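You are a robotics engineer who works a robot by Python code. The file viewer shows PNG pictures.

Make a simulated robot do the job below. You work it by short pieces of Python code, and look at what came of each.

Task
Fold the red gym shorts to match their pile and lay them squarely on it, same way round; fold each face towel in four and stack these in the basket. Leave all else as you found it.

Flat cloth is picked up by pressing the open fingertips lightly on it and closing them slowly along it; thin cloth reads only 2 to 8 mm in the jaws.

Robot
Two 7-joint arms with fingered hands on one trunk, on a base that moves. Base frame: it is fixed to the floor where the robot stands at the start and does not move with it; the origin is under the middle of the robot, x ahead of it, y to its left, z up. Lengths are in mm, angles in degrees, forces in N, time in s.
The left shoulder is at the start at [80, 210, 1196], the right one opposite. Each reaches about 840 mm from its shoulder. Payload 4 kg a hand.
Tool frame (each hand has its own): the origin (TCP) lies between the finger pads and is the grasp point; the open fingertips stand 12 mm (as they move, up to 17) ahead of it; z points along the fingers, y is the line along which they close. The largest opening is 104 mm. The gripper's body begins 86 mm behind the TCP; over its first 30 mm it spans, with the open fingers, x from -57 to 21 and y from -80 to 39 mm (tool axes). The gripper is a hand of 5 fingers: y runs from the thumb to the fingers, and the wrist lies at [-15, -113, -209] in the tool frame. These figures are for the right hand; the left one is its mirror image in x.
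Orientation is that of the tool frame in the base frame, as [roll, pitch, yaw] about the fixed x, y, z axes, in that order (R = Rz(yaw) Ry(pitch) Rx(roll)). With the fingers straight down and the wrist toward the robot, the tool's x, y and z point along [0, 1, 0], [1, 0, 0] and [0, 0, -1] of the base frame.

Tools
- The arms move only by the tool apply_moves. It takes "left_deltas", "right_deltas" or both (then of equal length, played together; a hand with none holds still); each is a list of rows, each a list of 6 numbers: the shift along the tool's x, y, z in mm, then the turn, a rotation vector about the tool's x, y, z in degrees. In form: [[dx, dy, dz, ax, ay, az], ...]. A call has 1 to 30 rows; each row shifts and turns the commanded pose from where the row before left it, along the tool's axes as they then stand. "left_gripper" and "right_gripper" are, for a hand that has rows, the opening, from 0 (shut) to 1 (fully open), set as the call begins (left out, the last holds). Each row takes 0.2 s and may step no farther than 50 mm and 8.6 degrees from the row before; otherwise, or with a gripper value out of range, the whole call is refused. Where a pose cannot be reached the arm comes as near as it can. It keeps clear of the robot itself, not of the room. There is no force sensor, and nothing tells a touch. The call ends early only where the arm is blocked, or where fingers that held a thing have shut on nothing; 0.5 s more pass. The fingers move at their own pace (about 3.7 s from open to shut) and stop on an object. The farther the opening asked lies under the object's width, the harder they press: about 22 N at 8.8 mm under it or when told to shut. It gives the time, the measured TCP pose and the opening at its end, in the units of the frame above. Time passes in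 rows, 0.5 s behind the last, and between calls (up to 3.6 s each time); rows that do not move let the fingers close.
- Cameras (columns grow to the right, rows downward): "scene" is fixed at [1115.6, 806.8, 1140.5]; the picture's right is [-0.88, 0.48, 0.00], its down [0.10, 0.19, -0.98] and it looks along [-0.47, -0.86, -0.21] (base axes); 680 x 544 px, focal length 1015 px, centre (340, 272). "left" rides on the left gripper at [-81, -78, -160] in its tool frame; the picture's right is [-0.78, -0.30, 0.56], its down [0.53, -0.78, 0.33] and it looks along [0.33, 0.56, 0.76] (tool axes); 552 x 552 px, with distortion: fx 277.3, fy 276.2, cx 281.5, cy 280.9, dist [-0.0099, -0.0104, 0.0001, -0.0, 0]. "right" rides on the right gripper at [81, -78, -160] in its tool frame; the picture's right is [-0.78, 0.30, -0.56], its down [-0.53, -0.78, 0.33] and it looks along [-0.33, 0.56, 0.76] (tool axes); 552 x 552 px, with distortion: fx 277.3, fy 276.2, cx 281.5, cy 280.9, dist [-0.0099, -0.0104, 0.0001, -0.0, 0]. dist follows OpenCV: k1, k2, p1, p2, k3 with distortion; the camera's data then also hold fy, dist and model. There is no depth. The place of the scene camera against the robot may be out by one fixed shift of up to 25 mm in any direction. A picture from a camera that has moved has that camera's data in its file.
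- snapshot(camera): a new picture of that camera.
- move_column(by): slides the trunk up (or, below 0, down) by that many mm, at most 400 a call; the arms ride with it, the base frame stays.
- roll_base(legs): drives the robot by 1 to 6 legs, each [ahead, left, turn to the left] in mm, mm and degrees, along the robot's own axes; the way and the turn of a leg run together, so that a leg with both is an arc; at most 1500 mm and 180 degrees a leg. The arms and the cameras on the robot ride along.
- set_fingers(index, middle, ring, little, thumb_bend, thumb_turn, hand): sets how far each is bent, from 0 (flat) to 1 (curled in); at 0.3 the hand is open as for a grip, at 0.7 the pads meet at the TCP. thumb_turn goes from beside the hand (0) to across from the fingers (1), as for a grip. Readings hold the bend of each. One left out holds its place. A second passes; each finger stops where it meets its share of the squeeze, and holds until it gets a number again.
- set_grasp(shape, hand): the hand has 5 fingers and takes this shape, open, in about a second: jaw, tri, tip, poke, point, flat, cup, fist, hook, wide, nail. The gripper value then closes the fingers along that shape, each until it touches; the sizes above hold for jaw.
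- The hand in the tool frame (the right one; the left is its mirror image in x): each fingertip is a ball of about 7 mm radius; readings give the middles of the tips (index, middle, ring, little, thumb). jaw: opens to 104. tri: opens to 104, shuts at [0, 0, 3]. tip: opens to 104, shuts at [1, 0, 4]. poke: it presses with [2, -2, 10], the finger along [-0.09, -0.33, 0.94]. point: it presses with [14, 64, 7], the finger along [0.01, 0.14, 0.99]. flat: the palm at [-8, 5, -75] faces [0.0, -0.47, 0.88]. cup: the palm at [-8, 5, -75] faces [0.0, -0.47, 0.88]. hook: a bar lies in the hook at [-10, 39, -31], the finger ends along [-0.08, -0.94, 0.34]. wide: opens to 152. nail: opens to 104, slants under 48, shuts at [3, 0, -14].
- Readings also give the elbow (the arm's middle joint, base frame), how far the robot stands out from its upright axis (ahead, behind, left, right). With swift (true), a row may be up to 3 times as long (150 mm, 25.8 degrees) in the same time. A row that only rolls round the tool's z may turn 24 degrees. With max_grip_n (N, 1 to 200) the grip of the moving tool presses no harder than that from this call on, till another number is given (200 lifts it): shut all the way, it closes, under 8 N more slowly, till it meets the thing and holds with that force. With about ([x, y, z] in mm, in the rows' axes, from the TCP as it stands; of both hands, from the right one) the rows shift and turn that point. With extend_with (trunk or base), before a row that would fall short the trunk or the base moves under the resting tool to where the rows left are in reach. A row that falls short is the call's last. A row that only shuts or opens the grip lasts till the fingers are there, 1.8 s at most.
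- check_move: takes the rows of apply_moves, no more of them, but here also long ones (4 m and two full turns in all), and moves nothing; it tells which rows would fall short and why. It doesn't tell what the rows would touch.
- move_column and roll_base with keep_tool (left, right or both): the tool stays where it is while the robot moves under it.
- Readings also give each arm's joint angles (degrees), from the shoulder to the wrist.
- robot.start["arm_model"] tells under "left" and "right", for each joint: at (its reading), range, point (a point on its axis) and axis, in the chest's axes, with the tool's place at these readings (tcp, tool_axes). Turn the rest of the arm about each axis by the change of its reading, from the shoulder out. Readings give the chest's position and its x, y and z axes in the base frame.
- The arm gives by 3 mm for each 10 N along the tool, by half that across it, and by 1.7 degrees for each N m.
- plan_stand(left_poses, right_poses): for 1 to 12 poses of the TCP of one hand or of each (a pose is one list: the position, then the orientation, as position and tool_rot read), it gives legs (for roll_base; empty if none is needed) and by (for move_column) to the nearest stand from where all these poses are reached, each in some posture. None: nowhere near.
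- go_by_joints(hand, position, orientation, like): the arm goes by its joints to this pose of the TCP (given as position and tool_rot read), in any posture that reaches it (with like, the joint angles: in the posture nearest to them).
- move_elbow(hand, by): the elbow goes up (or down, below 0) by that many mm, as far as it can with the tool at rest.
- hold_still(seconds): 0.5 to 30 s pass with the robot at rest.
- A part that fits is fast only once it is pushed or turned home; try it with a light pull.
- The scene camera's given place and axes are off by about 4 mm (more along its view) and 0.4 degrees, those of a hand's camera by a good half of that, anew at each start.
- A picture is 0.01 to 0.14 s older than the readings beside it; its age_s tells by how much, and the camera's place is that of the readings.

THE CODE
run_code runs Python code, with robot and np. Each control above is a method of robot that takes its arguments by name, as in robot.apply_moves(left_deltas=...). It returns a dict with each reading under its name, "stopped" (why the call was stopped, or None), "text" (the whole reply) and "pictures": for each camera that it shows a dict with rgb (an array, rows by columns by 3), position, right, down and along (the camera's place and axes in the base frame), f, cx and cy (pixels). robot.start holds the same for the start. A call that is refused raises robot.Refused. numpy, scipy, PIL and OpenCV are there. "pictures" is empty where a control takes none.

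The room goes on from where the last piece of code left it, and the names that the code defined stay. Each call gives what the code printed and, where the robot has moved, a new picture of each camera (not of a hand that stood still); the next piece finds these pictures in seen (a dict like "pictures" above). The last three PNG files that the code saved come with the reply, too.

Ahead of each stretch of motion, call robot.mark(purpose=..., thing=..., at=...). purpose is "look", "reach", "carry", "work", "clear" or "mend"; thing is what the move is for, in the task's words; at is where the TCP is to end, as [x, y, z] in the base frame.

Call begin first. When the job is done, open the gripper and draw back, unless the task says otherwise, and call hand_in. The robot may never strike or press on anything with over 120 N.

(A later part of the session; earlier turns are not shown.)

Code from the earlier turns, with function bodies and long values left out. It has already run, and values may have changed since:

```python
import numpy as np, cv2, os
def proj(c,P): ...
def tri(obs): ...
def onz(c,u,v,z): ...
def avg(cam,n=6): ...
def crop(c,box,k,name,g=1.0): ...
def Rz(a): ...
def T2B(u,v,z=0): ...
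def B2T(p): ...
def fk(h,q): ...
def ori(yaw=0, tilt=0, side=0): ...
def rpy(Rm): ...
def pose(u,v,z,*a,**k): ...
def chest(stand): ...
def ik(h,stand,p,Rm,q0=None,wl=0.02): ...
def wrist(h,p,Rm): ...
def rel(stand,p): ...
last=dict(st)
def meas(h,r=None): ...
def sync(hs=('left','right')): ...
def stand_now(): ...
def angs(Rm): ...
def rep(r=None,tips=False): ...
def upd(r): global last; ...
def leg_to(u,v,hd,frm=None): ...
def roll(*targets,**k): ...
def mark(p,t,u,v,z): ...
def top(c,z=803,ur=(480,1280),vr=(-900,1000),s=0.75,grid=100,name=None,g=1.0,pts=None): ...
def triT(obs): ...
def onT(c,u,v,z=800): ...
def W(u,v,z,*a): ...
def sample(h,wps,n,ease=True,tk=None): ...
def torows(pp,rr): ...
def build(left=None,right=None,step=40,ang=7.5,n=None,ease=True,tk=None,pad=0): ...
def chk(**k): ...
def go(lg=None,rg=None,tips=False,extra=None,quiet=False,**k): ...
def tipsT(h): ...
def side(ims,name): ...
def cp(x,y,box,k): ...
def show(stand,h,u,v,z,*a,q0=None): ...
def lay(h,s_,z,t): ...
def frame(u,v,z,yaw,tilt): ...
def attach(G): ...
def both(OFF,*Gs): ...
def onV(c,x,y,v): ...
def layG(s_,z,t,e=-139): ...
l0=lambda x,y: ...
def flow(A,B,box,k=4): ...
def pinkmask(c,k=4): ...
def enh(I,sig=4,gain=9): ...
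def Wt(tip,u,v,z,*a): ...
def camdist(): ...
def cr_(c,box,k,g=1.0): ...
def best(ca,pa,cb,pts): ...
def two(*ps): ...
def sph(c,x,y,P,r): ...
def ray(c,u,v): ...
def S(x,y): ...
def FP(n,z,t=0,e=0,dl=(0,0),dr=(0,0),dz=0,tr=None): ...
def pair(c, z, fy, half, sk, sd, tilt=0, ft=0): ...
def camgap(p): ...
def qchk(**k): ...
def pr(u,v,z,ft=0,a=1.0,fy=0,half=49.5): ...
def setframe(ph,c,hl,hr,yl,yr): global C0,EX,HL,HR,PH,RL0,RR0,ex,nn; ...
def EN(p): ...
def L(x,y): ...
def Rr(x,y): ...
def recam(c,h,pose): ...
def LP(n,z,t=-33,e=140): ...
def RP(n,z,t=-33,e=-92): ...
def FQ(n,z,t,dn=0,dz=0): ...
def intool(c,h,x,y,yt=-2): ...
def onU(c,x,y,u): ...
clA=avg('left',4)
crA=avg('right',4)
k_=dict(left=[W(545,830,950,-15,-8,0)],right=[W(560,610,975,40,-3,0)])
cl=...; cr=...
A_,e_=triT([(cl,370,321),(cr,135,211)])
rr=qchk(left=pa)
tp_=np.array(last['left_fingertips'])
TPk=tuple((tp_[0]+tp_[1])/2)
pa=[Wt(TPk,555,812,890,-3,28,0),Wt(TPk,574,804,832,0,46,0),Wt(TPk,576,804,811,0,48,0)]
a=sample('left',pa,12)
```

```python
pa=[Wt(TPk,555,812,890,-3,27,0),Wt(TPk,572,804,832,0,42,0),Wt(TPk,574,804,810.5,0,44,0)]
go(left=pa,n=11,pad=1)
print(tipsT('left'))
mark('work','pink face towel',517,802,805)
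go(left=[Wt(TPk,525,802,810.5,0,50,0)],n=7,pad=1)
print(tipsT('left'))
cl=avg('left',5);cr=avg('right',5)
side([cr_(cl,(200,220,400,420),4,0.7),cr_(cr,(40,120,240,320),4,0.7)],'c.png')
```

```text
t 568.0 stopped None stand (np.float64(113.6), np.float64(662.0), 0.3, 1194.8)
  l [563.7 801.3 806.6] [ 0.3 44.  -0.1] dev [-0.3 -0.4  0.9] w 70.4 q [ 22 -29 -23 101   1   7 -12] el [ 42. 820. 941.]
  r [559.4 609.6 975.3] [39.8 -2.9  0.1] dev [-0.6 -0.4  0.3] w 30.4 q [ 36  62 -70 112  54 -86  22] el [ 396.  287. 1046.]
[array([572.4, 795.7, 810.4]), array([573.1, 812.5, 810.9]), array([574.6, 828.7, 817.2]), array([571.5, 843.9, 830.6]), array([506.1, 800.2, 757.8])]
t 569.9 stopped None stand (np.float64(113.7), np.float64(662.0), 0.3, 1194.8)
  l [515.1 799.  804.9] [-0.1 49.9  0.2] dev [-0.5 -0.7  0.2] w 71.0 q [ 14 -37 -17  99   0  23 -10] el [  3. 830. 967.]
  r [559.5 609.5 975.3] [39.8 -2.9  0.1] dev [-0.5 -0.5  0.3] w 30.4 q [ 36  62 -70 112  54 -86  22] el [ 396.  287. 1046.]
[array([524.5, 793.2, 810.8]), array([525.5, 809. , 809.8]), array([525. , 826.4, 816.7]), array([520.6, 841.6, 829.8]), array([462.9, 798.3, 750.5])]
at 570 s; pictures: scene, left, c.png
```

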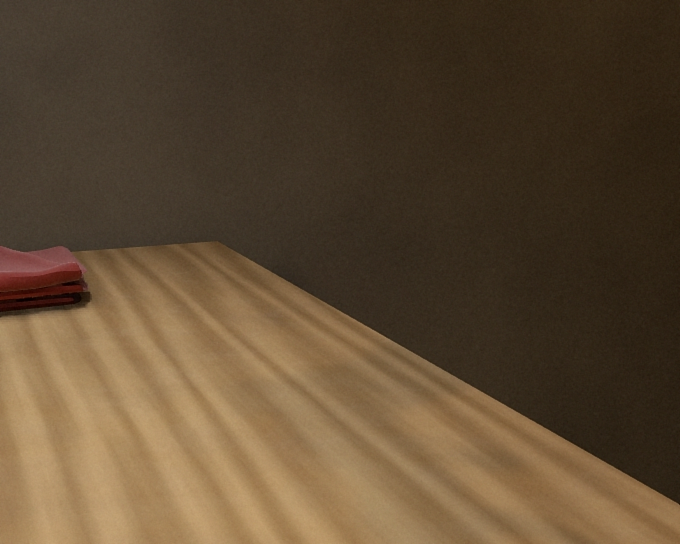

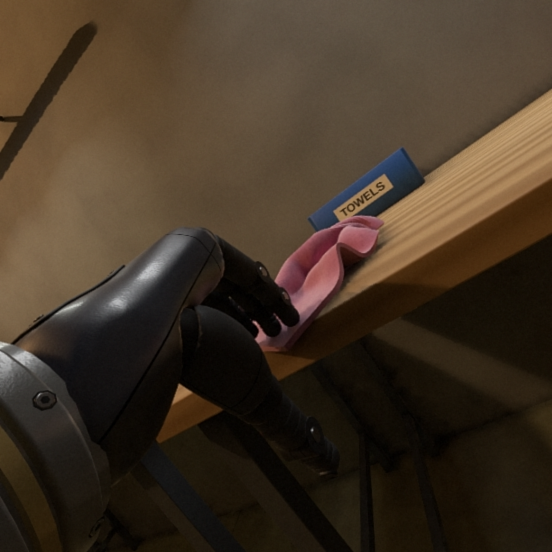

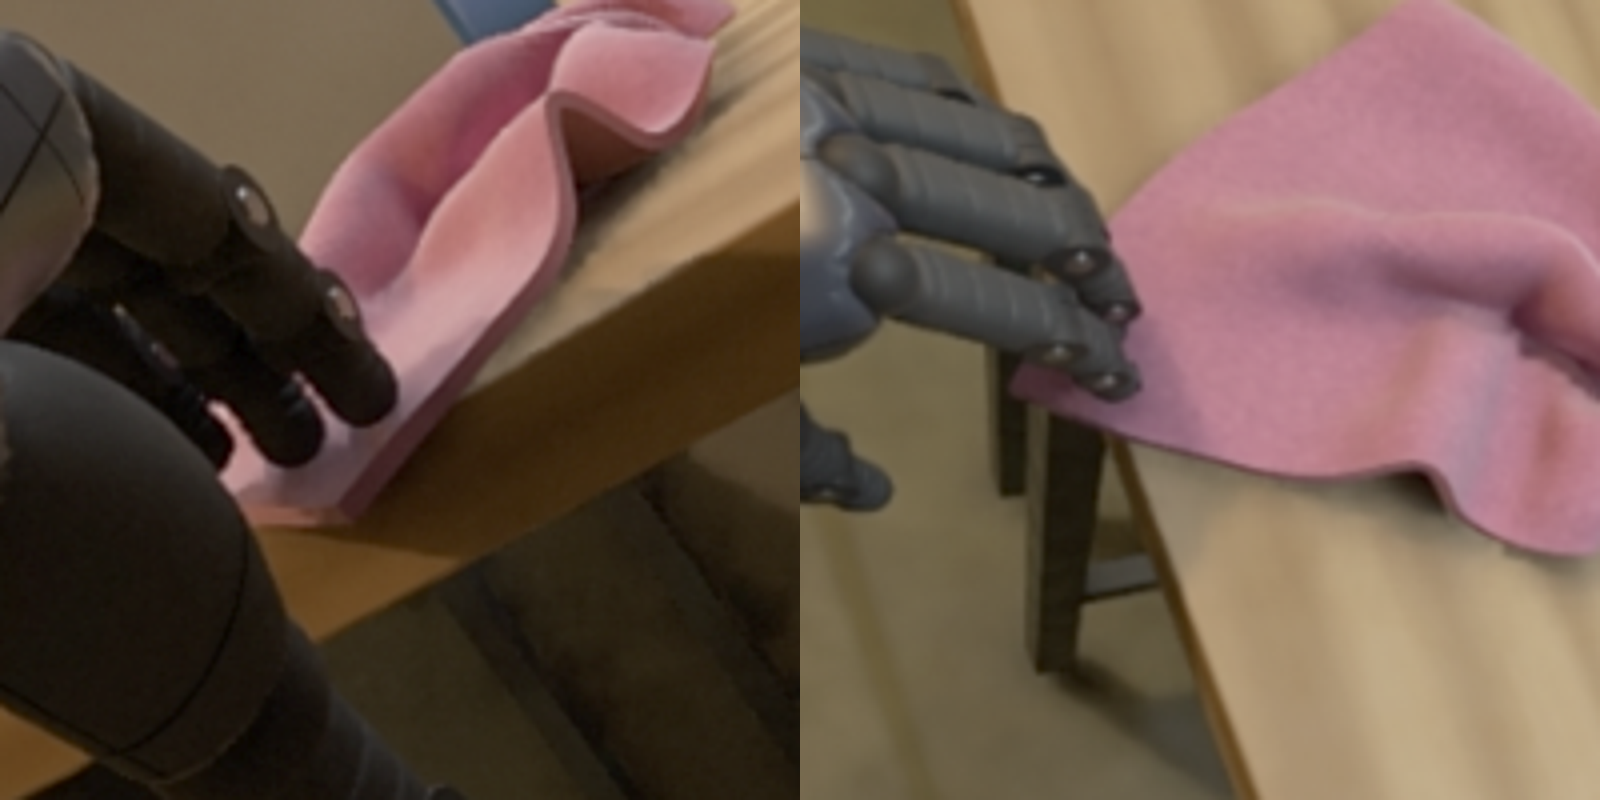

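```python
print(triT([(cl,286.4,347.9),(cr,92.6,217.6)]))
print('table edge by both',best(cl,cp(600,305,(200,220),4),cr,[cp(310,440,(40,120),4),cp(452,798,(40,120),4)]))
```

```text
(array([503.6, 799.7, 797.7]), [1.3, 1.3])
table edge by both (array([523.5, 750.5, 801.1]), 0.0)
at 570 s; pictures: none, as the robot has not moved
```

```python
pa=[Wt(TPk,520.5,803,809.8,0,55,0)]
rr=qchk(left=pa);print(rr['text'][:30])
if 'every row' in rr['text']:
    go(left=pa,n=2,pad=0,quiet=True)
    r=upd(robot.set_fingers(hand='left',thumb_bend=0.72,thumb_turn=1.0));rep(tips=True)
    print(tipsT('left'))
    cl=avg('left',5);cr=avg('right',5)
    side([cr_(cl,(200,220,400,420),4,0.7),cr_(cr,(40,120,240,320),4,0.7)],'c.png')
```

```text
every row is in reach
left fin
t 572.0 stopped None stand (np.float64(113.7), np.float64(662.0), 0.3, 1194.8)
  l [511.2 800.4 803.7] [ 0.1 54.8  0. ] dev [-0.4 -0.3  0.5] w 3.4 q [ 13 -36 -16  95  -1  32  -9] el [  4. 836. 964.]
    tips [[-5.8, 10.6, 3.4], [10.0, 10.4, 4.8], [27.4, 15.3, 0.0], [42.6, 22.5, -11.8], [0.3, -7.0, 1.1]] [0.68, 0.66, 0.64, 0.6, 0.69, 1.0]
  r [559.5 609.5 975.3] [39.8 -3.   0.1] dev [-0.5 -0.5  0.3] w 30.4 q [ 36  62 -70 112  54 -86  22] el [ 396.  287. 1046.]
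    tips [[6.0, 21.9, 3.8], [-11.2, 23.0, 3.2], [-28.4, 22.6, 0.5], [-43.0, 25.2, -12.0], [-0.7, -22.5, 2.6]] [0.58, 0.58, 0.58, 0.58, 0.58, 1.0]
[array([520.1, 794.6, 810.4]), array([521.1, 810.4, 809.4]), array([520. , 827.8, 816.2]), array([514.4, 843. , 828.9]), array([508. , 800.7, 797.3])]
at 572 s; pictures: scene, left, c.png
```

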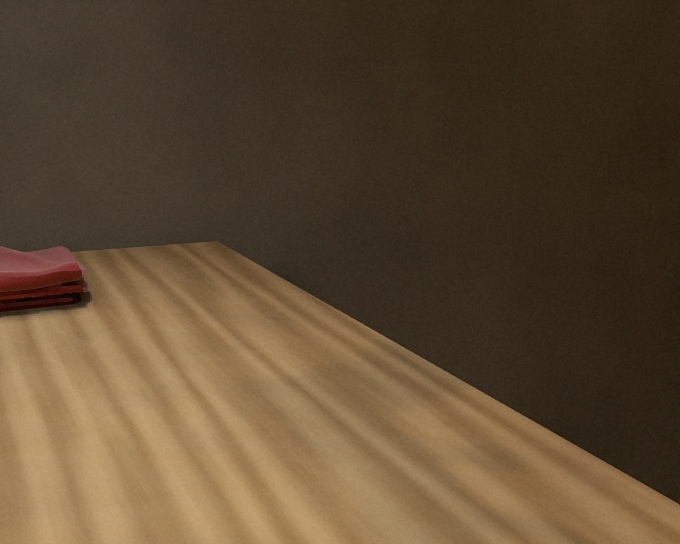

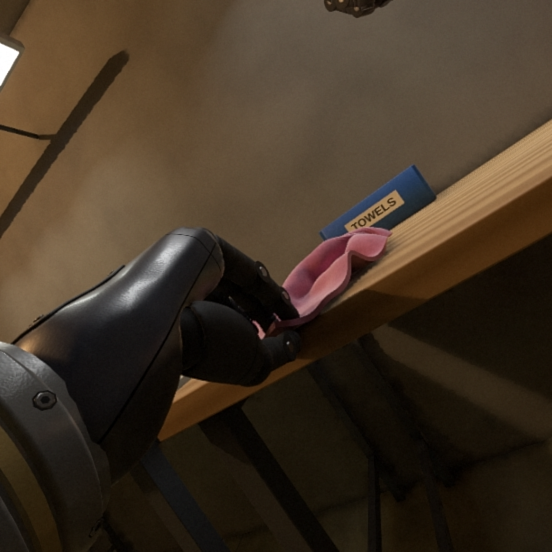

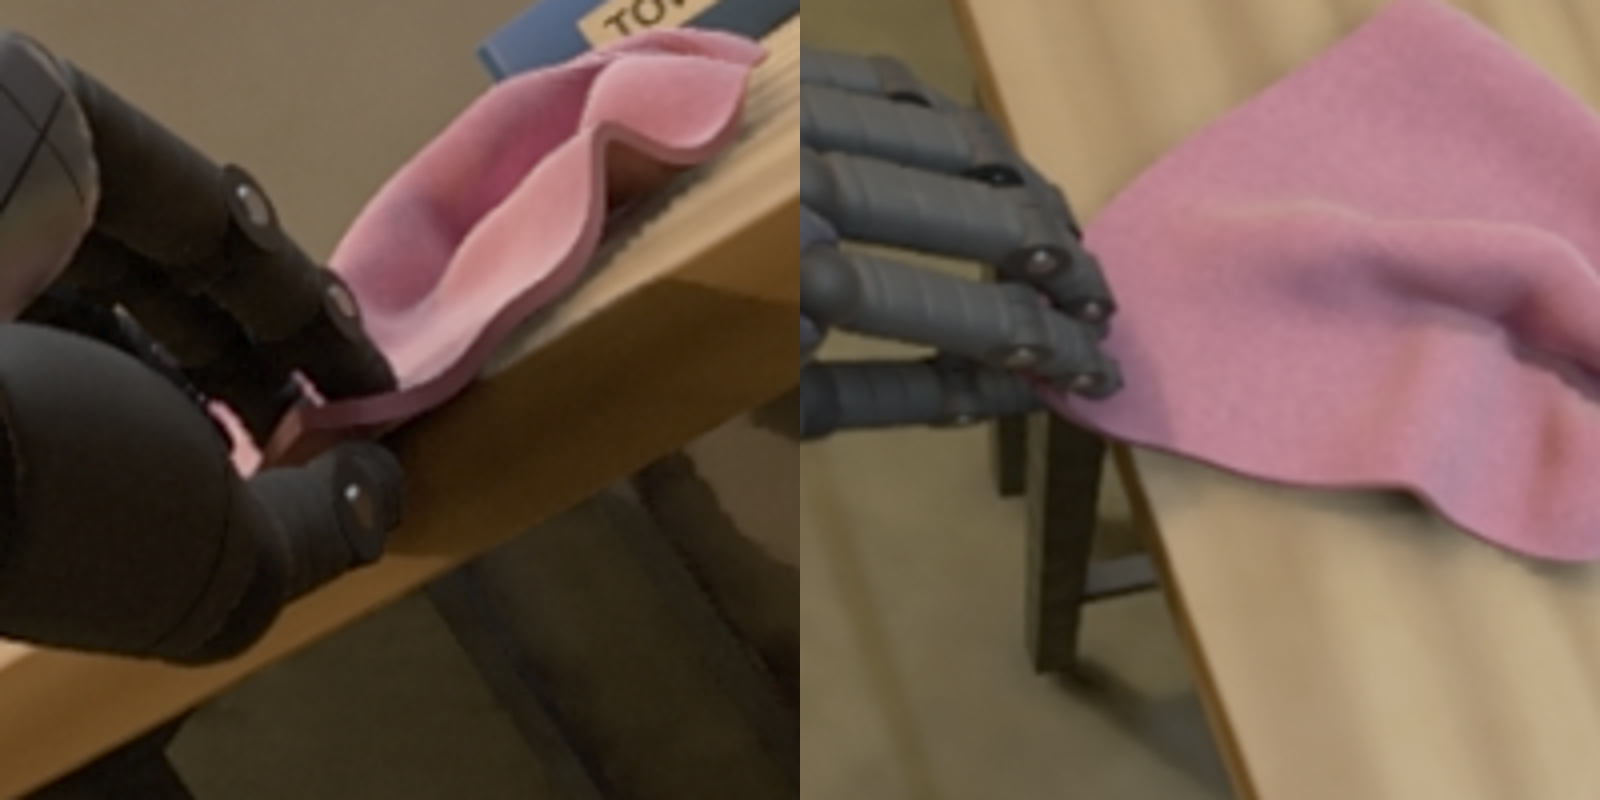

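```python
go(left=[Wt(TPk,521,803,812,0,54,0)],lg=0,n=1,pad=2,tips=True)
cl=avg('left',5);cr=avg('right',5)
side([cr_(cl,(200,220,400,420),4,0.7),cr_(cr,(40,120,240,320),4,0.7)],'c.png')
```

```text
t 573.1 stopped None stand (np.float64(113.7), np.float64(662.0), 0.3, 1194.8)
  l [511.8 800.1 806.5] [-0.3 54.4  0.3] dev [-0.2 -0.6  0.9] w 0.0 q [ 13 -36 -16  96  -1  31  -9] el [  3. 836. 965.]
    tips [[-4.9, 6.0, 5.1], [11.0, 7.5, 4.5], [28.3, 1.6, -0.5], [43.1, 2.6, -11.2], [1.2, -7.5, 4.6]] [0.67, 0.69, 0.71, 0.71, 0.7, 1.0]
  r [559.5 609.5 975.3] [39.8 -2.9  0.1] dev [-0.5 -0.5  0.3] w 30.4 q [ 36  62 -70 112  54 -86  22] el [ 396.  287. 1046.]
    tips [[6.0, 21.9, 3.8], [-11.2, 23.0, 3.2], [-28.4, 22.6, 0.5], [-43.0, 25.2, -12.0], [-0.7, -22.5, 2.6]] [0.58, 0.58, 0.58, 0.58, 0.58, 1.0]
at 573 s; pictures: scene, left, c.png
```

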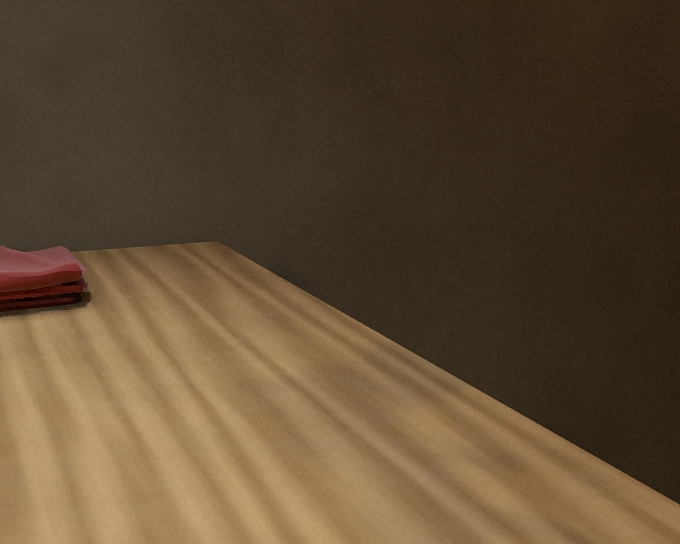

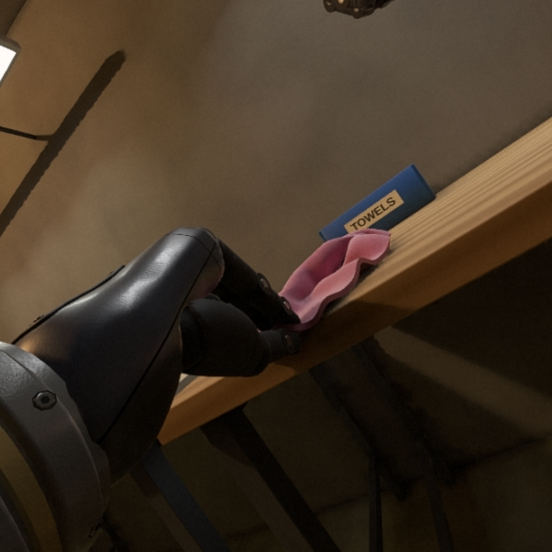

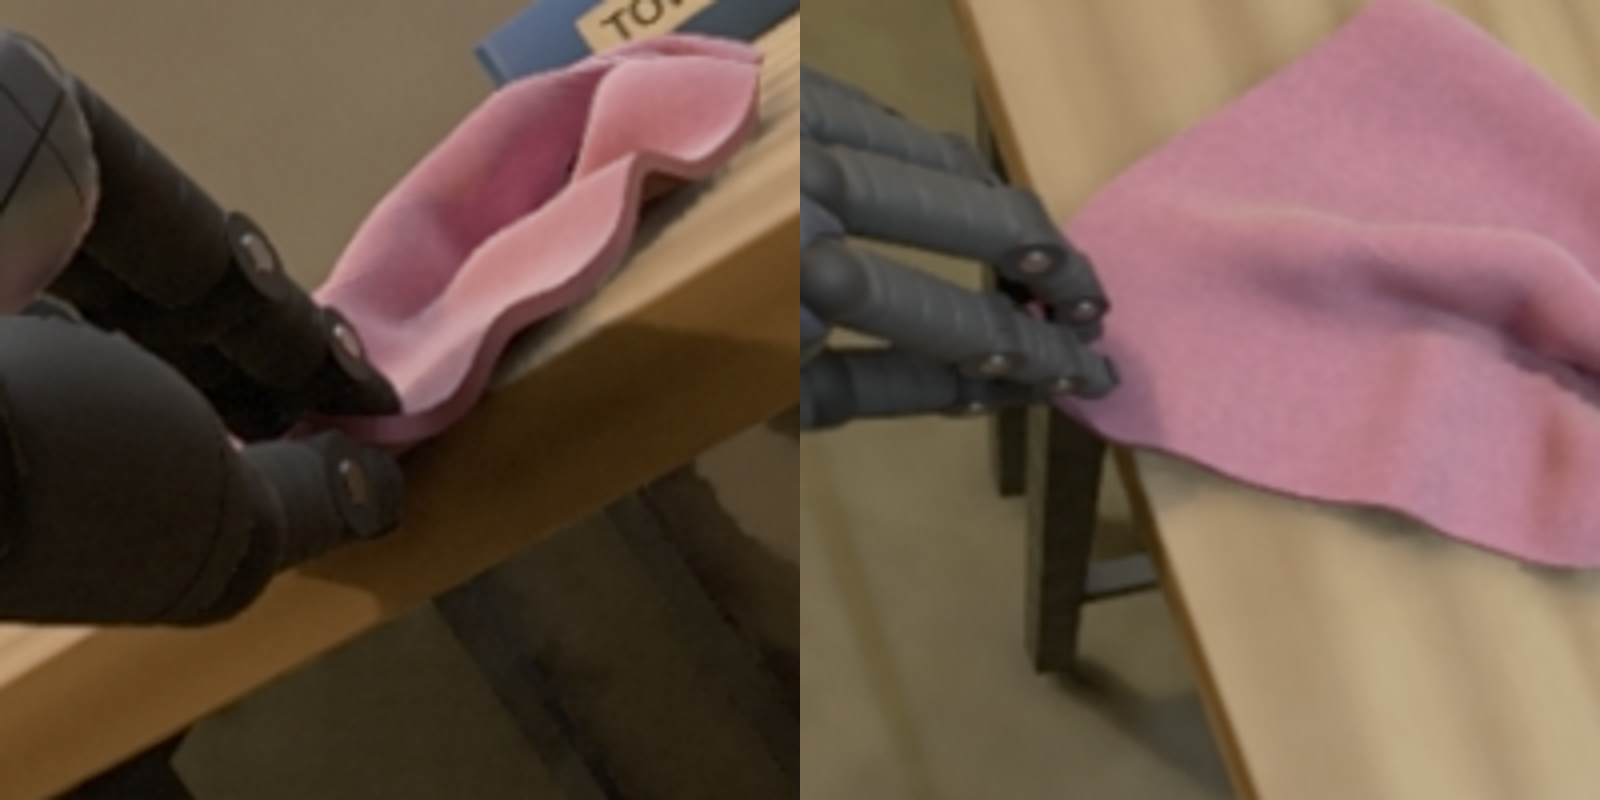

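```python
pa=[W(516,801,860,0,48,0),W(550,800,1000,0,35,-3),W(610,795,1205,-3,24,-8)]
rr=qchk(left=pa);print(rr['text'][:400])
if 'every row' in rr['text']:
    mark('work','pink face towel',610,795,1205)
    go(left=pa,n=15,pad=3,tips=True)
    cl=avg('left',5);cr=avg('right',5)
    side([cr_(cl,(150,150,500,500),2,0.7),cr_(cr,(0,0,350,350),2,0.7)],'c.png')
```

```text
every row is in reach
left fingertips at the last pose, as now bent (base frame): [[683.0, 732.0, 1204.0], [687.0, 748.0, 1202.0], [682.0, 765.0, 1202.0], [682.0, 782.0, 1211.0], [673.0, 739.0, 1199.0]]
t 577.2 stopped None stand (np.float64(113.7), np.float64(662.0), 0.3, 1193.7)
  l [ 609.8  795.  1205.6] [-3.2 24.3 -7.9] dev [-0.2  0.   0.6] w 0.0 q [  22   71  -28  118   34 -112   37] el [ 449.  987. 1081.]
    tips [[-5.3, 7.1, 4.4], [12.4, 6.6, 4.8], [26.3, 0.3, 1.1], [43.2, 2.0, -11.9], [0.3, -4.6, 3.8]] [0.67, 0.69, 0.72, 0.72, 0.7, 1.0]
  r [559.6 609.9 975.4] [39.8 -3.   0. ] dev [-0.4 -0.1  0.4] w 30.4 q [ 36  62 -69 112  54 -86  23] el [ 396.  286. 1046.]
    tips [[6.0, 21.9, 3.8], [-11.2, 23.0, 3.2], [-28.4, 22.6, 0.5], [-43.0, 25.2, -12.0], [-0.7, -22.5, 2.6]] [0.58, 0.58, 0.58, 0.58, 0.58, 1.0]
at 581 s; pictures: scene, left, c.png
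```

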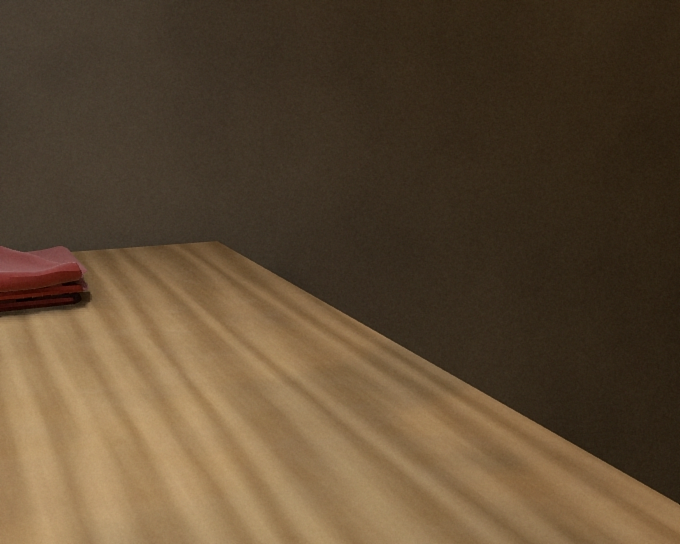

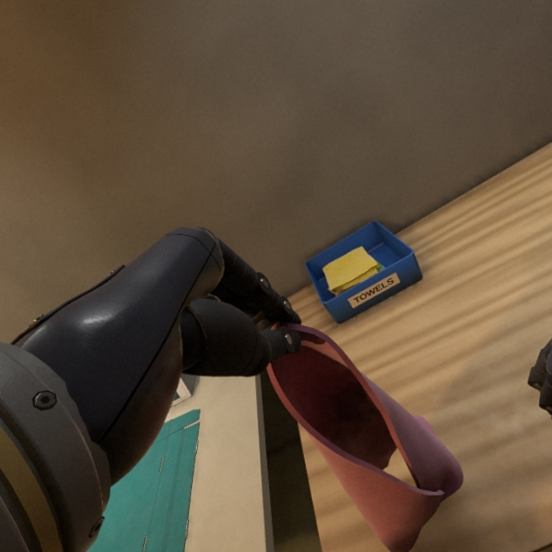

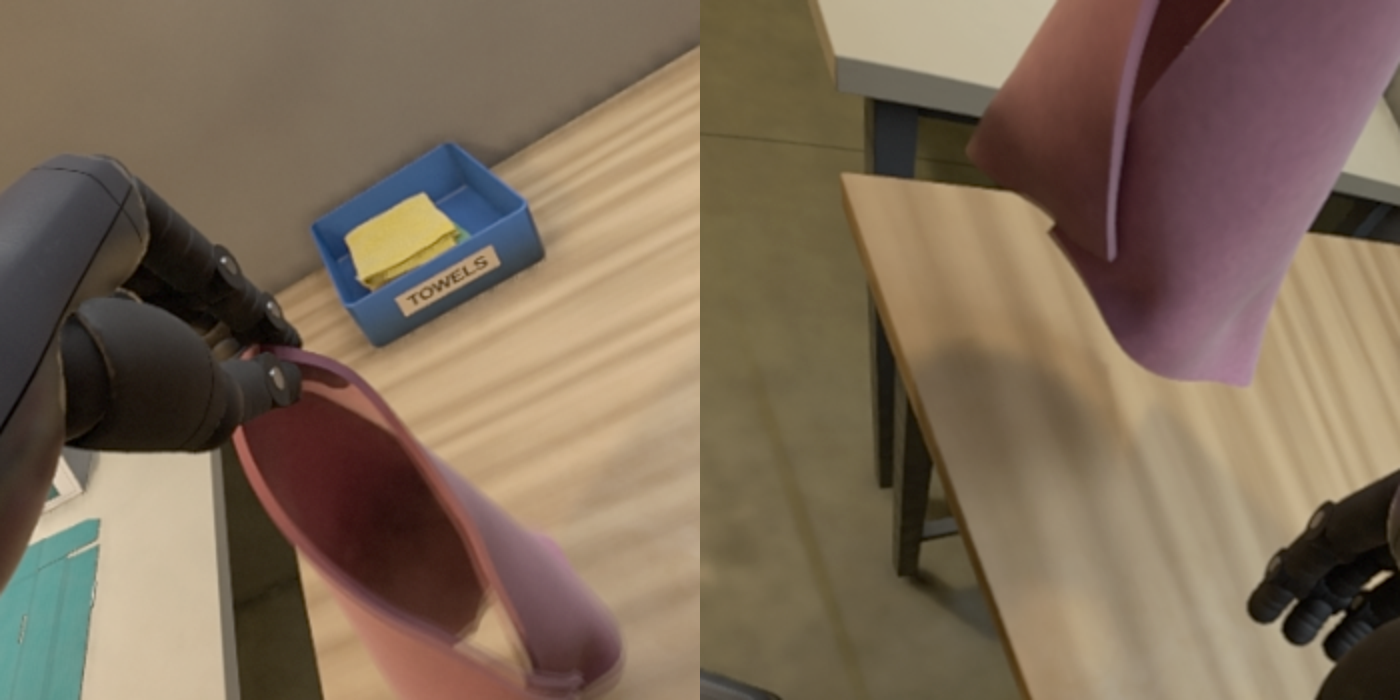

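```python
cl=avg('left',10);cr=avg('right',10)
print('outer corner',triT([(cl,443,492),(cr,206,129)]))
edgeLc=[(300,328),(325,337),(350,367),(372,395),(388,425),(402,457),(416,484)]
for pa_ in [(262,2),(245,22),(228,42),(217,54)]:
    print('right edge',pa_,best(cr,pa_,cl,edgeLc))
edgeLl=[(270,368),(280,395),(305,425),(340,452),(380,472),(415,490),(443,492)]
for pa_ in [(224,2),(213,40),(207,80)]:
    print('left edge',pa_,best(cr,pa_,cl,edgeLl))
for z in (930,950,970): print('inner corner',z,onT(cr,175,114,z),proj(cl,T2B(*onT(cr,175,114,z))))
print('bottom',triT([(cl,428,421),(cr,274,192)]))
side([cr_(cl,(250,300,500,552),3,0.55),cr_(cr,(110,0,362,252),3,0.55)],'c.png')
```

```text
outer corner (array([561.4, 764.1, 983.9]), [3.1, 3.1])
right edge (262, 2) (array([ 573.5,  776.7, 1062.8]), 0.0)
right edge (245, 22) (array([ 570.1,  778.3, 1049.8]), 0.1)
right edge (228, 42) (array([ 566.6,  779.6, 1035.8]), 0.2)
right edge (217, 54) (array([ 562.9,  780.3, 1026.7]), 0.1)
left edge (224, 2) (array([ 567.5,  798.3, 1044.6]), 0.0)
left edge (213, 40) (array([ 566.6,  793.9, 1024.9]), 0.0)
left edge (207, 80) (array([575.2, 797.3, 993.9]), 0.0)
inner corner 930 [577.1 825.2 930. ] [394.00876914 507.14344545]
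inner corner 950 [565.4 806.1 950. ] [409.75938332 508.57861705]
inner corner 970 [553.6 787.  970. ] [428.24786502 510.29204842]
bottom (array([648.9, 740.4, 929.5]), [4.2, 4.2])
at 581 s; pictures: c.png
```

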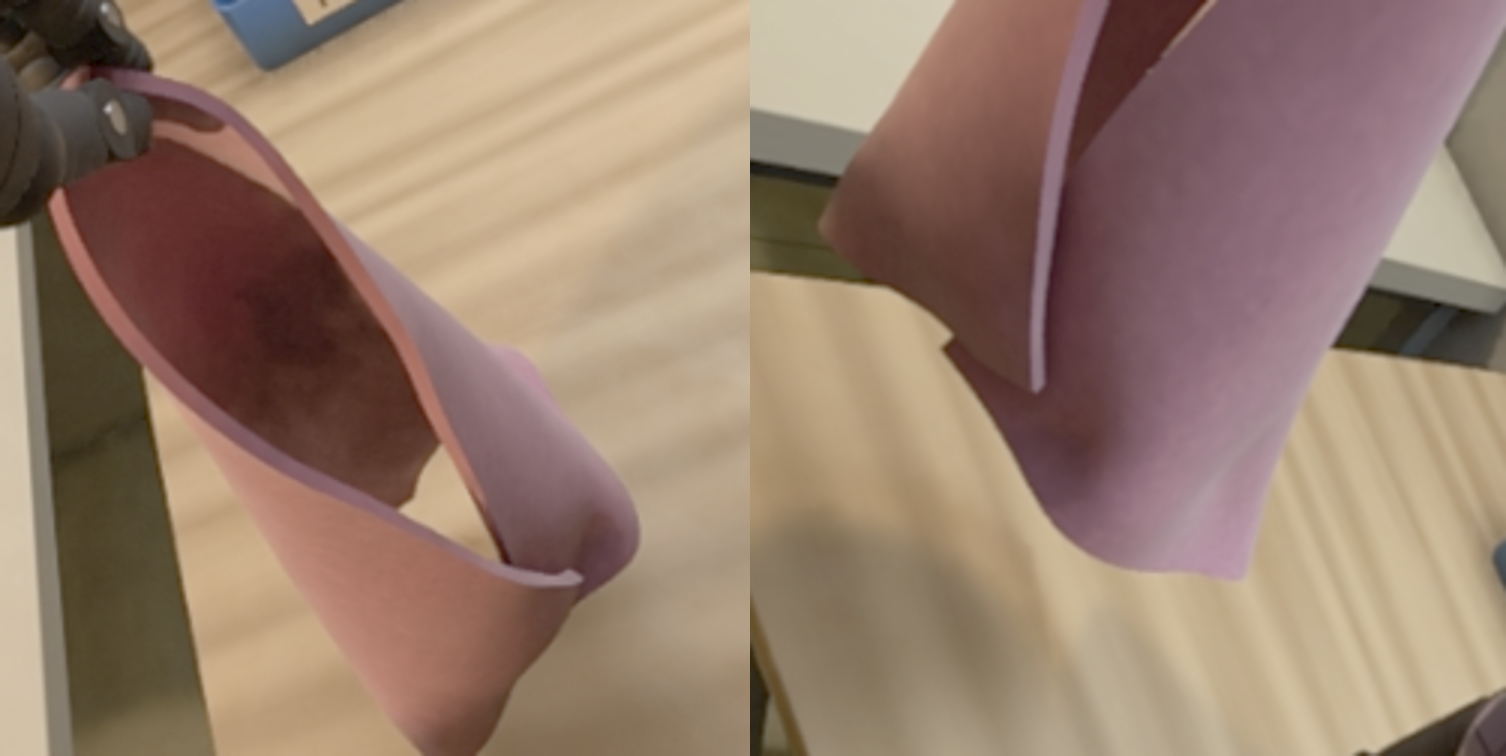

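```python
print(last['trunk travel left (down, up)'])
for yt in (-2,1,4): print([intool(cl,'left',x,y,yt) for x,y in [(285,325),(300,328),(315,332),(327,338)]])
def camp(h,p): return B2T(p[0]+p[1]@np.array([81 if h=='right' else -81,-78,-160.]))
S_=(113.7,662,0.3,1194)
for Lp in [(660,680),(680,620),(700,660),(640,620)]:
    print('L',Lp)
    show(S_,'left',Lp[0],Lp[1],1205,-3,24,-8)
    for yw,sd_ in [(-65,65),(-50,65),(-65,80)]:
        show(S_,'right',Lp[0]-5,Lp[1]-28,1080,yw,0,sd_)
        show(S_,'right',Lp[0]-30,Lp[1]-75,975,yw,0,sd_)
```

```text
[-570.0, 270.0]
[array([ -6.9,  -2. , -12. ]), array([-9.4, -2. ,  3.4]), array([-11.2,  -2. ,  22.3]), array([-10.1,  -2. ,  44.9])]
[array([-4. ,  1. , -6.3]), array([-6.6,  1. ,  9.7]), array([-8.5,  1. , 29.4]), array([-7.4,  1. , 52.9])]
[array([-1.2,  4. , -0.5]), array([-3.8,  4. , 16.1]), array([-5.8,  4. , 36.5]), array([-4.6,  4. , 60.9])]
L (660, 680)
l [ 660  680 1205] (-3, 24, -8) err 0.0 q [   6   76  -39  101   21 -103   45] d 353 el [ 475.  916. 1107.]
r [ 655  652 1080] (-65, 0, 65) err 0.1 q [   0   44  -57  107  -30 -103  131] d 325 el [393. 437. 971.]
r [630 605 975] (-65, 0, 65) err 0.0 q [ 28  25 -82 111 -41 -87 140] d 309 el [292. 378. 921.]
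r [ 655  652 1080] (-50, 0, 65) err 0.0 q [ 13  40 -59 115 -18 -87 122] d 290 el [368. 396. 957.]
r [630 605 975] (-50, 0, 65) err 0.0 q [ 38   2 -67 116 -32 -55 107] d 282 el [184. 437. 894.]
r [ 655  652 1080] (-65, 0, 80) err 0.1 q [  8  37 -68 107 -43 -92 147] d 324 el [365. 411. 952.]
r [630 605 975] (-65, 0, 80) err 0.1 q [ 30  -1 -69 106 -70 -56 148] d 327 el [171. 444. 895.]
L (680, 620)
l [ 680  620 1205] (-3, 24, -8) err 0.0 q [ -3  79 -42  90  17 -99  49] d 395 el [ 482.  875. 1123.]
r [ 675  592 1080] (-65, 0, 65) err 0.1 q [ 12  40 -56 112 -26 -95 125] d 305 el [370. 400. 958.]
r [650 545 975] (-65, 0, 65) err 0.0 q [ 40  10 -72 114 -41 -68 123] d 296 el [218. 408. 898.]
r [ 675  592 1080] (-50, 0, 65) err 0.0 q [ 23  35 -53 117 -12 -79 111] d 281 el [335. 376. 942.]
r [650 545 975] (-50, 0, 65) err 0.0 q [ 46   1 -59 117 -16 -49  90] d 281 el [177. 445. 894.]
r [ 675  592 1080] (-65, 0, 80) err 0.0 q [ 21  31 -66 112 -41 -80 140] d 304 el [324. 385. 933.]
r [650 545 975] (-65, 0, 80) err 0.1 q [ 38  -7 -58 109 -62 -39 137] d 315 el [143. 470. 898.]
L (700, 660)
l [ 700  660 1205] (-3, 24, -8) err 0.0 q [  3  78 -39  91  20 -96  44] d 394 el [ 479.  902. 1115.]
r [ 695  632 1080] (-65, 0, 65) err 0.1 q [  2  43 -50 103 -29 -94 127] d 343 el [386. 433. 966.]
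r [670 585 975] (-65, 0, 65) err 0.0 q [ 28  26 -74 106 -37 -80 137] d 328 el [295. 377. 922.]
r [ 695  632 1080] (-50, 0, 65) err 0.0 q [ 16  41 -54 109 -13 -80 118] d 315 el [369. 388. 960.]
r [670 585 975] (-50, 0, 65) err 0.0 q [ 34  12 -60 111 -24 -55 108] d 307 el [225. 411. 899.]
r [ 695  632 1080] (-65, 0, 80) err 0.0 q [ 11  38 -64 103 -39 -84 146] d 342 el [365. 402. 954.]
r [670 585 975] (-65, 0, 80) err 0.1 q [  80  -13 -101  103  -69  -39  138] d 344 el [162. 511. 901.]
L (640, 620)
l [ 640  620 1205] (-3, 24, -8) err 0.0 q [  -3   79  -43   98   17 -106   52] d 365 el [ 482.  872. 1122.]
r [ 635  592 1080] (-65, 0, 65) err 0.0 q [  14   38  -62  119  -29 -101  126] d 272 el [362. 394. 953.]
r [610 545 975] (-65, 0, 65) err 0.0 q [ 35  -7 -61 120 -49 -59 114] d 265 el [145. 465. 898.]
r [ 635  592 1080] (-50, 0, 65) err 0.0 q [ 25  30 -57 124 -15 -83 111] d 244 el [314. 379. 930.]
r [610 545 975] (-50, 0, 65) err 0.0 q [ 55 -18 -60 124 -12 -44  70] d 248 el [121. 526. 912.]
r [ 635  592 1080] (-65, 0, 80) err 0.0 q [ 26  29 -75 118 -44 -85 141] d 272 el [311. 376. 929.]
r [610 545 975] (-65, 0, 80) err 0.0 q [ 70 -50 -58 115  30  -7  12] d 288 el [  94.  670. 1011.]
at 581 s; pictures: none, as the robot has not moved
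```

```python
THt=(0,-30,3)
Lp=np.array([705,665,1205.])
k_=dict(left=[W(680,760,1205,-3,24,-8),W(*Lp,-3,24,-8)],right=[W(560,560,1020,-5,0,35),Wt(THt,Lp[0]-100,Lp[1]-38,1078,-55,0,70)])
a=sample('left',k_['left'],10);b=sample('right',k_['right'],10)
for i in range(11): print(B2T(a[0][i]).round(),B2T(b[0][i]).round(),'camR',camp('right',(b[0][i],b[1][i])).round(),'camL',camp('left',(a[0][i],a[1][i])).round())
rr=qchk(left=k_['left']+[k_['left'][-1]]*3,right=k_['right']+[Wt(THt,Lp[0]-14,Lp[1]-4,1082,-55,0,70),Wt(THt,Lp[0]-20,Lp[1]-50,1040,-55,0,70),Wt(THt,Lp[0]-40,Lp[1]-60,975,-55,0,72)]);print(rr['text'][:300])
print('insert camR',camp('right',Wt(THt,Lp[0]-14,Lp[1]-4,1082,-55,0,70)))
p,Rm=k_['left'][-1];print([B2T(p+Rm@np.array(q_)).round() for q_ in [(0,-45,-40),(0,-70,-90),(0,-80,-116),(15,-113,-209)]])
```

```text
[ 610.  795. 1205.] [560. 610. 975.] camR [ 455.  627. 1139.] camL [ 467.  744. 1328.]
[ 622.  792. 1205.] [560. 600. 980.] camR [ 458.  614. 1147.] camL [ 479.  742. 1328.]
[ 639.  788. 1205.] [559. 586. 987.] camR [ 464.  596. 1158.] camL [ 496.  737. 1328.]
[ 658.  780. 1205.] [559. 573. 997.] camR [ 470.  576. 1171.] camL [ 514.  729. 1328.]
[ 674.  768. 1205.] [ 560.  563. 1008.] camR [ 476.  556. 1185.] camL [ 531.  718. 1328.]
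[ 683.  753. 1205.] [ 560.  560. 1021.] camR [ 478.  541. 1198.] camL [ 540.  703. 1328.]
[ 691.  735. 1205.] [ 566.  563. 1035.] camR [ 466.  539. 1202.] camL [ 548.  684. 1328.]
[ 697.  714. 1205.] [ 580.  570. 1049.] camR [ 463.  547. 1204.] camL [ 554.  664. 1328.]
[ 701.  695. 1205.] [ 596.  580. 1061.] camR [ 465.  562. 1206.] camL [ 558.  644. 1328.]
[ 704.  678. 1205.] [ 610.  591. 1072.] camR [ 470.  580. 1208.] camL [ 560.  627. 1328.]
[ 705.  665. 1205.] [ 620.  601. 1079.] camR [ 475.  594. 1210.] camL [ 562.  614. 1328.]
every row is in reach
left fingertips at the last pose, as now bent (base frame): [[766.0, 594.0, 1204.0], [769.0, 611.0, 1202.0], [765.0, 627.0, 1202.0], [765.0, 645.0, 1212.0], [756.0, 601.0, 1200.0]]
right fingertips at the last pose, as now bent (base frame): [[743.0, 501.0, 981.0], [739.0, 498.
insert camR [ 560.7  628.4 1213.9]
[array([ 648.,  674., 1223.]), array([ 606.,  683., 1258.]), array([ 586.,  687., 1277.]), array([ 521.,  719., 1346.])]
at 581 s; pictures: scene
```

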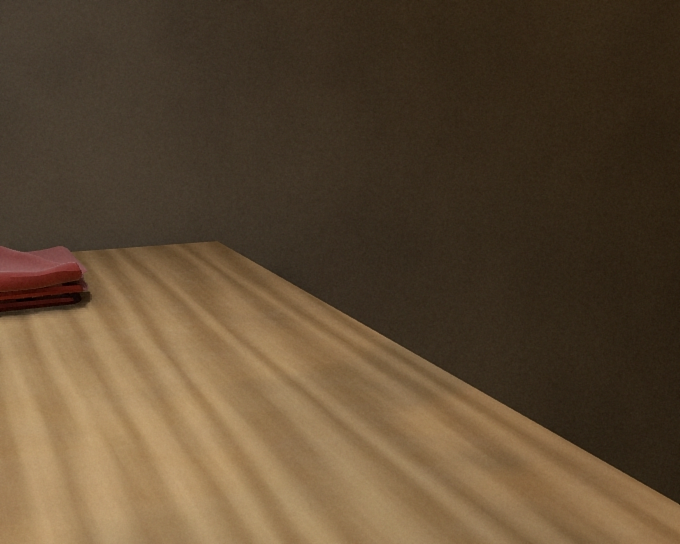

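```python
mark('reach','pink face towel',680,600,975)
go(**k_,rg=0.45,n=15,pad=3)
cl=avg('left',8);cr=avg('right',8)
cr_(cr,(0,100,450,552),2,0.65).save('c.png')
```

```text
t 586.0 stopped None stand (np.float64(113.7), np.float64(662.0), 0.3, 1194.9)
  l [ 704.4  665.2 1205.3] [-3.2 24.4 -7.9] dev [-0.6  0.2  0.3] w 0.0 q [  5  78 -41  92  22 -95  45] el [ 482.  914. 1120.]
  r [ 619.7  600.5 1079.1] [-55.1  -0.   69.7] dev [-0.2 -0.3  0.1] w 45.6 q [ 23  26 -64 126 -30 -85 120] el [300. 390. 921.]
at 588 s; pictures: scene, right, left, c.png
```

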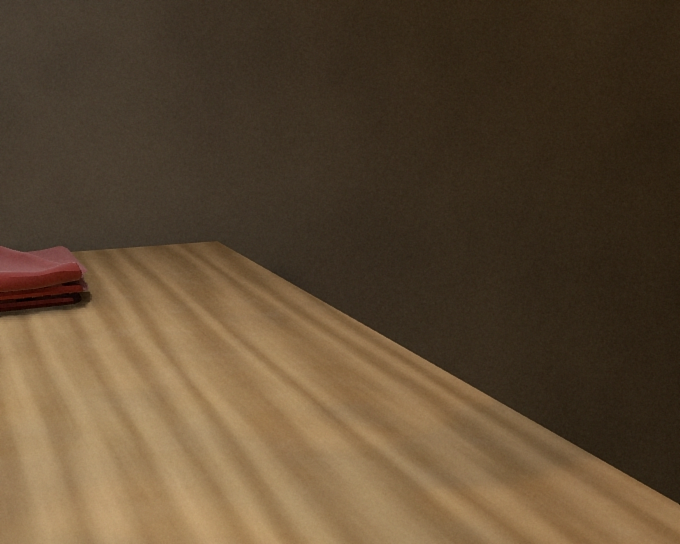

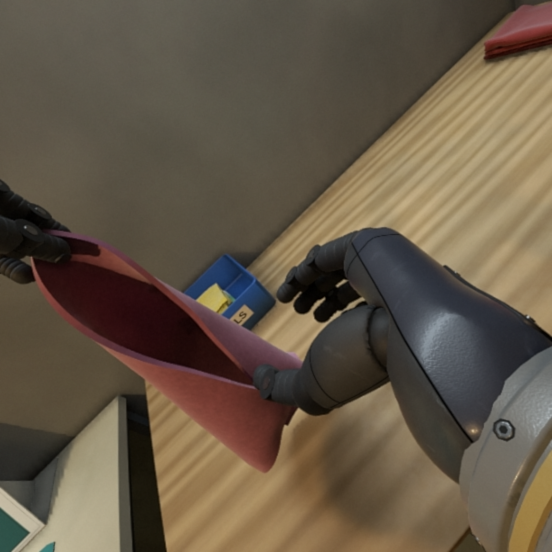

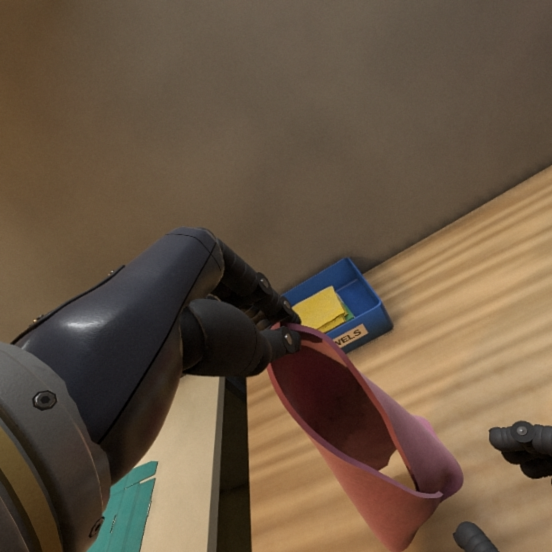

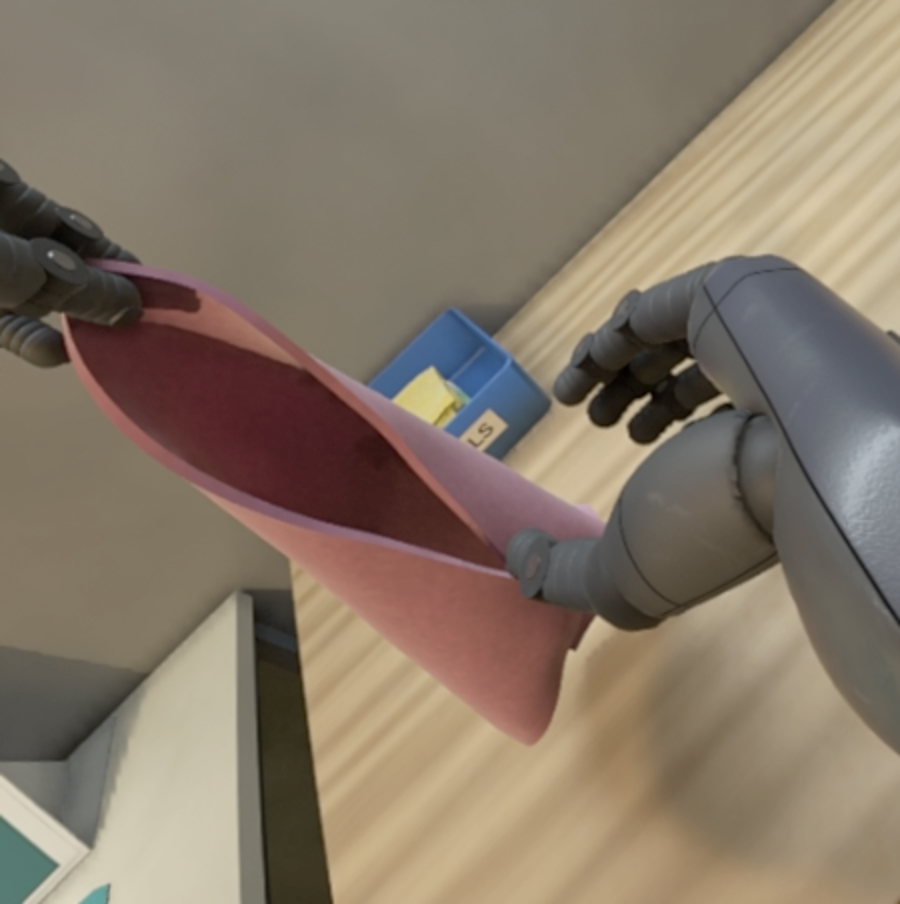

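```python
edgeLc=[(290,325),(310,330),(327,339),(350,367),(372,395),(388,425),(402,457),(416,484)]
edgeLl=[(270,368),(280,395),(305,425),(340,452),(380,472),(415,490),(443,494)]
f2=lambda x,y:cp(x,y,(0,100),2)
for q_ in [(190,283),(250,320),(310,365),(380,425),(440,488),(500,550)]:
    p,e_=best(cr,f2(*q_),cl,edgeLc);print('right edge',(p-Lp).round(),p.round(),e_)
for q_ in [(80,380),(130,432),(200,482),(290,518),(380,545),(450,562),(505,574)]:
    p,e_=best(cr,f2(*q_),cl,edgeLl);print('left edge',(p-Lp).round(),p.round(),e_)
print('inner corner',[ (onT(cr,*f2(574,649),z)-Lp).round() for z in (950,960,970)])
print(tipsT('right'))
```

```text
right edge [-34. -28. -17.] [ 671.  637. 1188.] 0.6
right edge [-46. -31. -34.] [ 659.  634. 1171.] 1.5
right edge [-31. -28. -61.] [ 674.  636. 1144.] 1.6
right edge [  80.   -4. -153.] [ 785.  661. 1052.] 0.5
right edge [  -9.  -17. -154.] [ 696.  648. 1051.] 0.1
right edge [ -11.  -10. -208.] [694. 655. 996.] 0.0
left edge [-76.  -5. -12.] [ 629.  660. 1193.] 0.0
left edge [  6.  38. -44.] [ 712.  703. 1160.] 0.0
left edge [ 52.  64. -92.] [ 757.  728. 1113.] 0.0
left edge [-47.  12. -90.] [ 658.  677. 1115.] 0.0
left edge [ -50.    3. -123.] [ 655.  668. 1082.] 0.1
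left edge [ -56.   -7. -150.] [ 649.  658. 1055.] 0.0
left edge [ -58.  -16. -174.] [ 647.  649. 1031.] 0.0
inner corner [array([ -52.,   -2., -255.]), array([ -59.,   -4., -245.]), array([ -66.,   -7., -235.])]
[array([ 643. ,  578.5, 1083.1]), array([ 638.1,  574.1, 1067.7]), array([ 629.5,  569.4, 1052.4]), array([ 616.6,  559. , 1043.2]), array([ 604.3,  627.1, 1078. ])]
at 588 s; pictures: none, as the robot has not moved
```

```python
for q_ in [(310,365),(380,425),(440,488),(500,550)]:
    print('right edge',[(onU(cr,*f2(*q_),Lp[0]+d)-Lp) for d in (-25,-35,-45)])
for q_ in [(200,482),(290,518),(380,545),(450,562),(505,574)]:
    print('left edge',[(onU(cr,*f2(*q_),Lp[0]+d)-Lp) for d in (-35,-45,-55)])
for d in [(-36.5,-18,-142),(-43,-15,-169),(-42,3,-160)]: print(d,(proj(cr,T2B(*(Lp+d)))-[0,100])*2)
```

```text
right edge [array([-25., -29., -63.]), array([-35., -31., -60.]), array([-45., -33., -57.])]
right edge [array([ -25.,  -27., -100.]), array([-35., -29., -95.]), array([-45., -31., -90.])]
right edge [array([ -25.,  -21., -142.]), array([ -35.,  -23., -135.]), array([ -45.,  -26., -128.])]
right edge [array([ -25.,  -14., -195.]), array([ -35.,  -17., -185.]), array([ -45.,  -19., -176.])]
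left edge [array([-35.,  22., -63.]), array([-45.,  17., -59.]), array([-55.,  13., -56.])]
left edge [array([-35.,  18., -96.]), array([-45.,  13., -91.]), array([-55.,   9., -86.])]
left edge [array([ -35.,   10., -134.]), array([ -45.,    6., -127.]), array([ -55.,    1., -120.])]
left edge [array([ -35.,    1., -168.]), array([ -45.,   -3., -159.]), array([ -55.,   -7., -150.])]
left edge [array([ -35.,   -9., -199.]), array([ -45.,  -12., -188.]), array([ -55.,  -15., -178.])]
(-36.5, -18, -142) [441.96057703 506.22904432]
(-43, -15, -169) [481.97889785 547.72222049]
(-42, 3, -160) [438.39127351 568.5082467 ]
at 588 s; pictures: none, as the robot has not moved
```

```python
def TT(du,dv,dz,yw=-55,sd=70): return Wt(THt,Lp[0]+du,Lp[1]+dv,Lp[2]+dz,yw,0,sd)
go(right=[TT(-58,-15,-122),TT(-35,-9,-120),TT(-14,-8,-121),TT(-15,-30,-135),TT(-26,-62,-170)],n=15,pad=2)
cl=avg('left',8);cr=avg('right',8)
side([cr_(cl,(200,252,552,552),2,0.65),cr_(cr,(50,150,400,500),2,0.65)],'c.png')
```

```text
t 591.6 stopped None stand (np.float64(113.7), np.float64(662.0), 0.3, 1195.2)
  l [ 704.5  665.3 1205.2] [-3.2 24.3 -7.9] dev [-0.5  0.3  0.2] w 0.0 q [  5  78 -41  92  22 -95  45] el [ 482.  914. 1120.]
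  r [ 693.6  576.9 1036.5] [-55.   -0.   69.8] dev [-0.3  0.1  0.5] w 45.6 q [ 30  25 -62 112 -24 -66 121] el [291. 379. 920.]
at 595 s; pictures: scene, right, c.png
```

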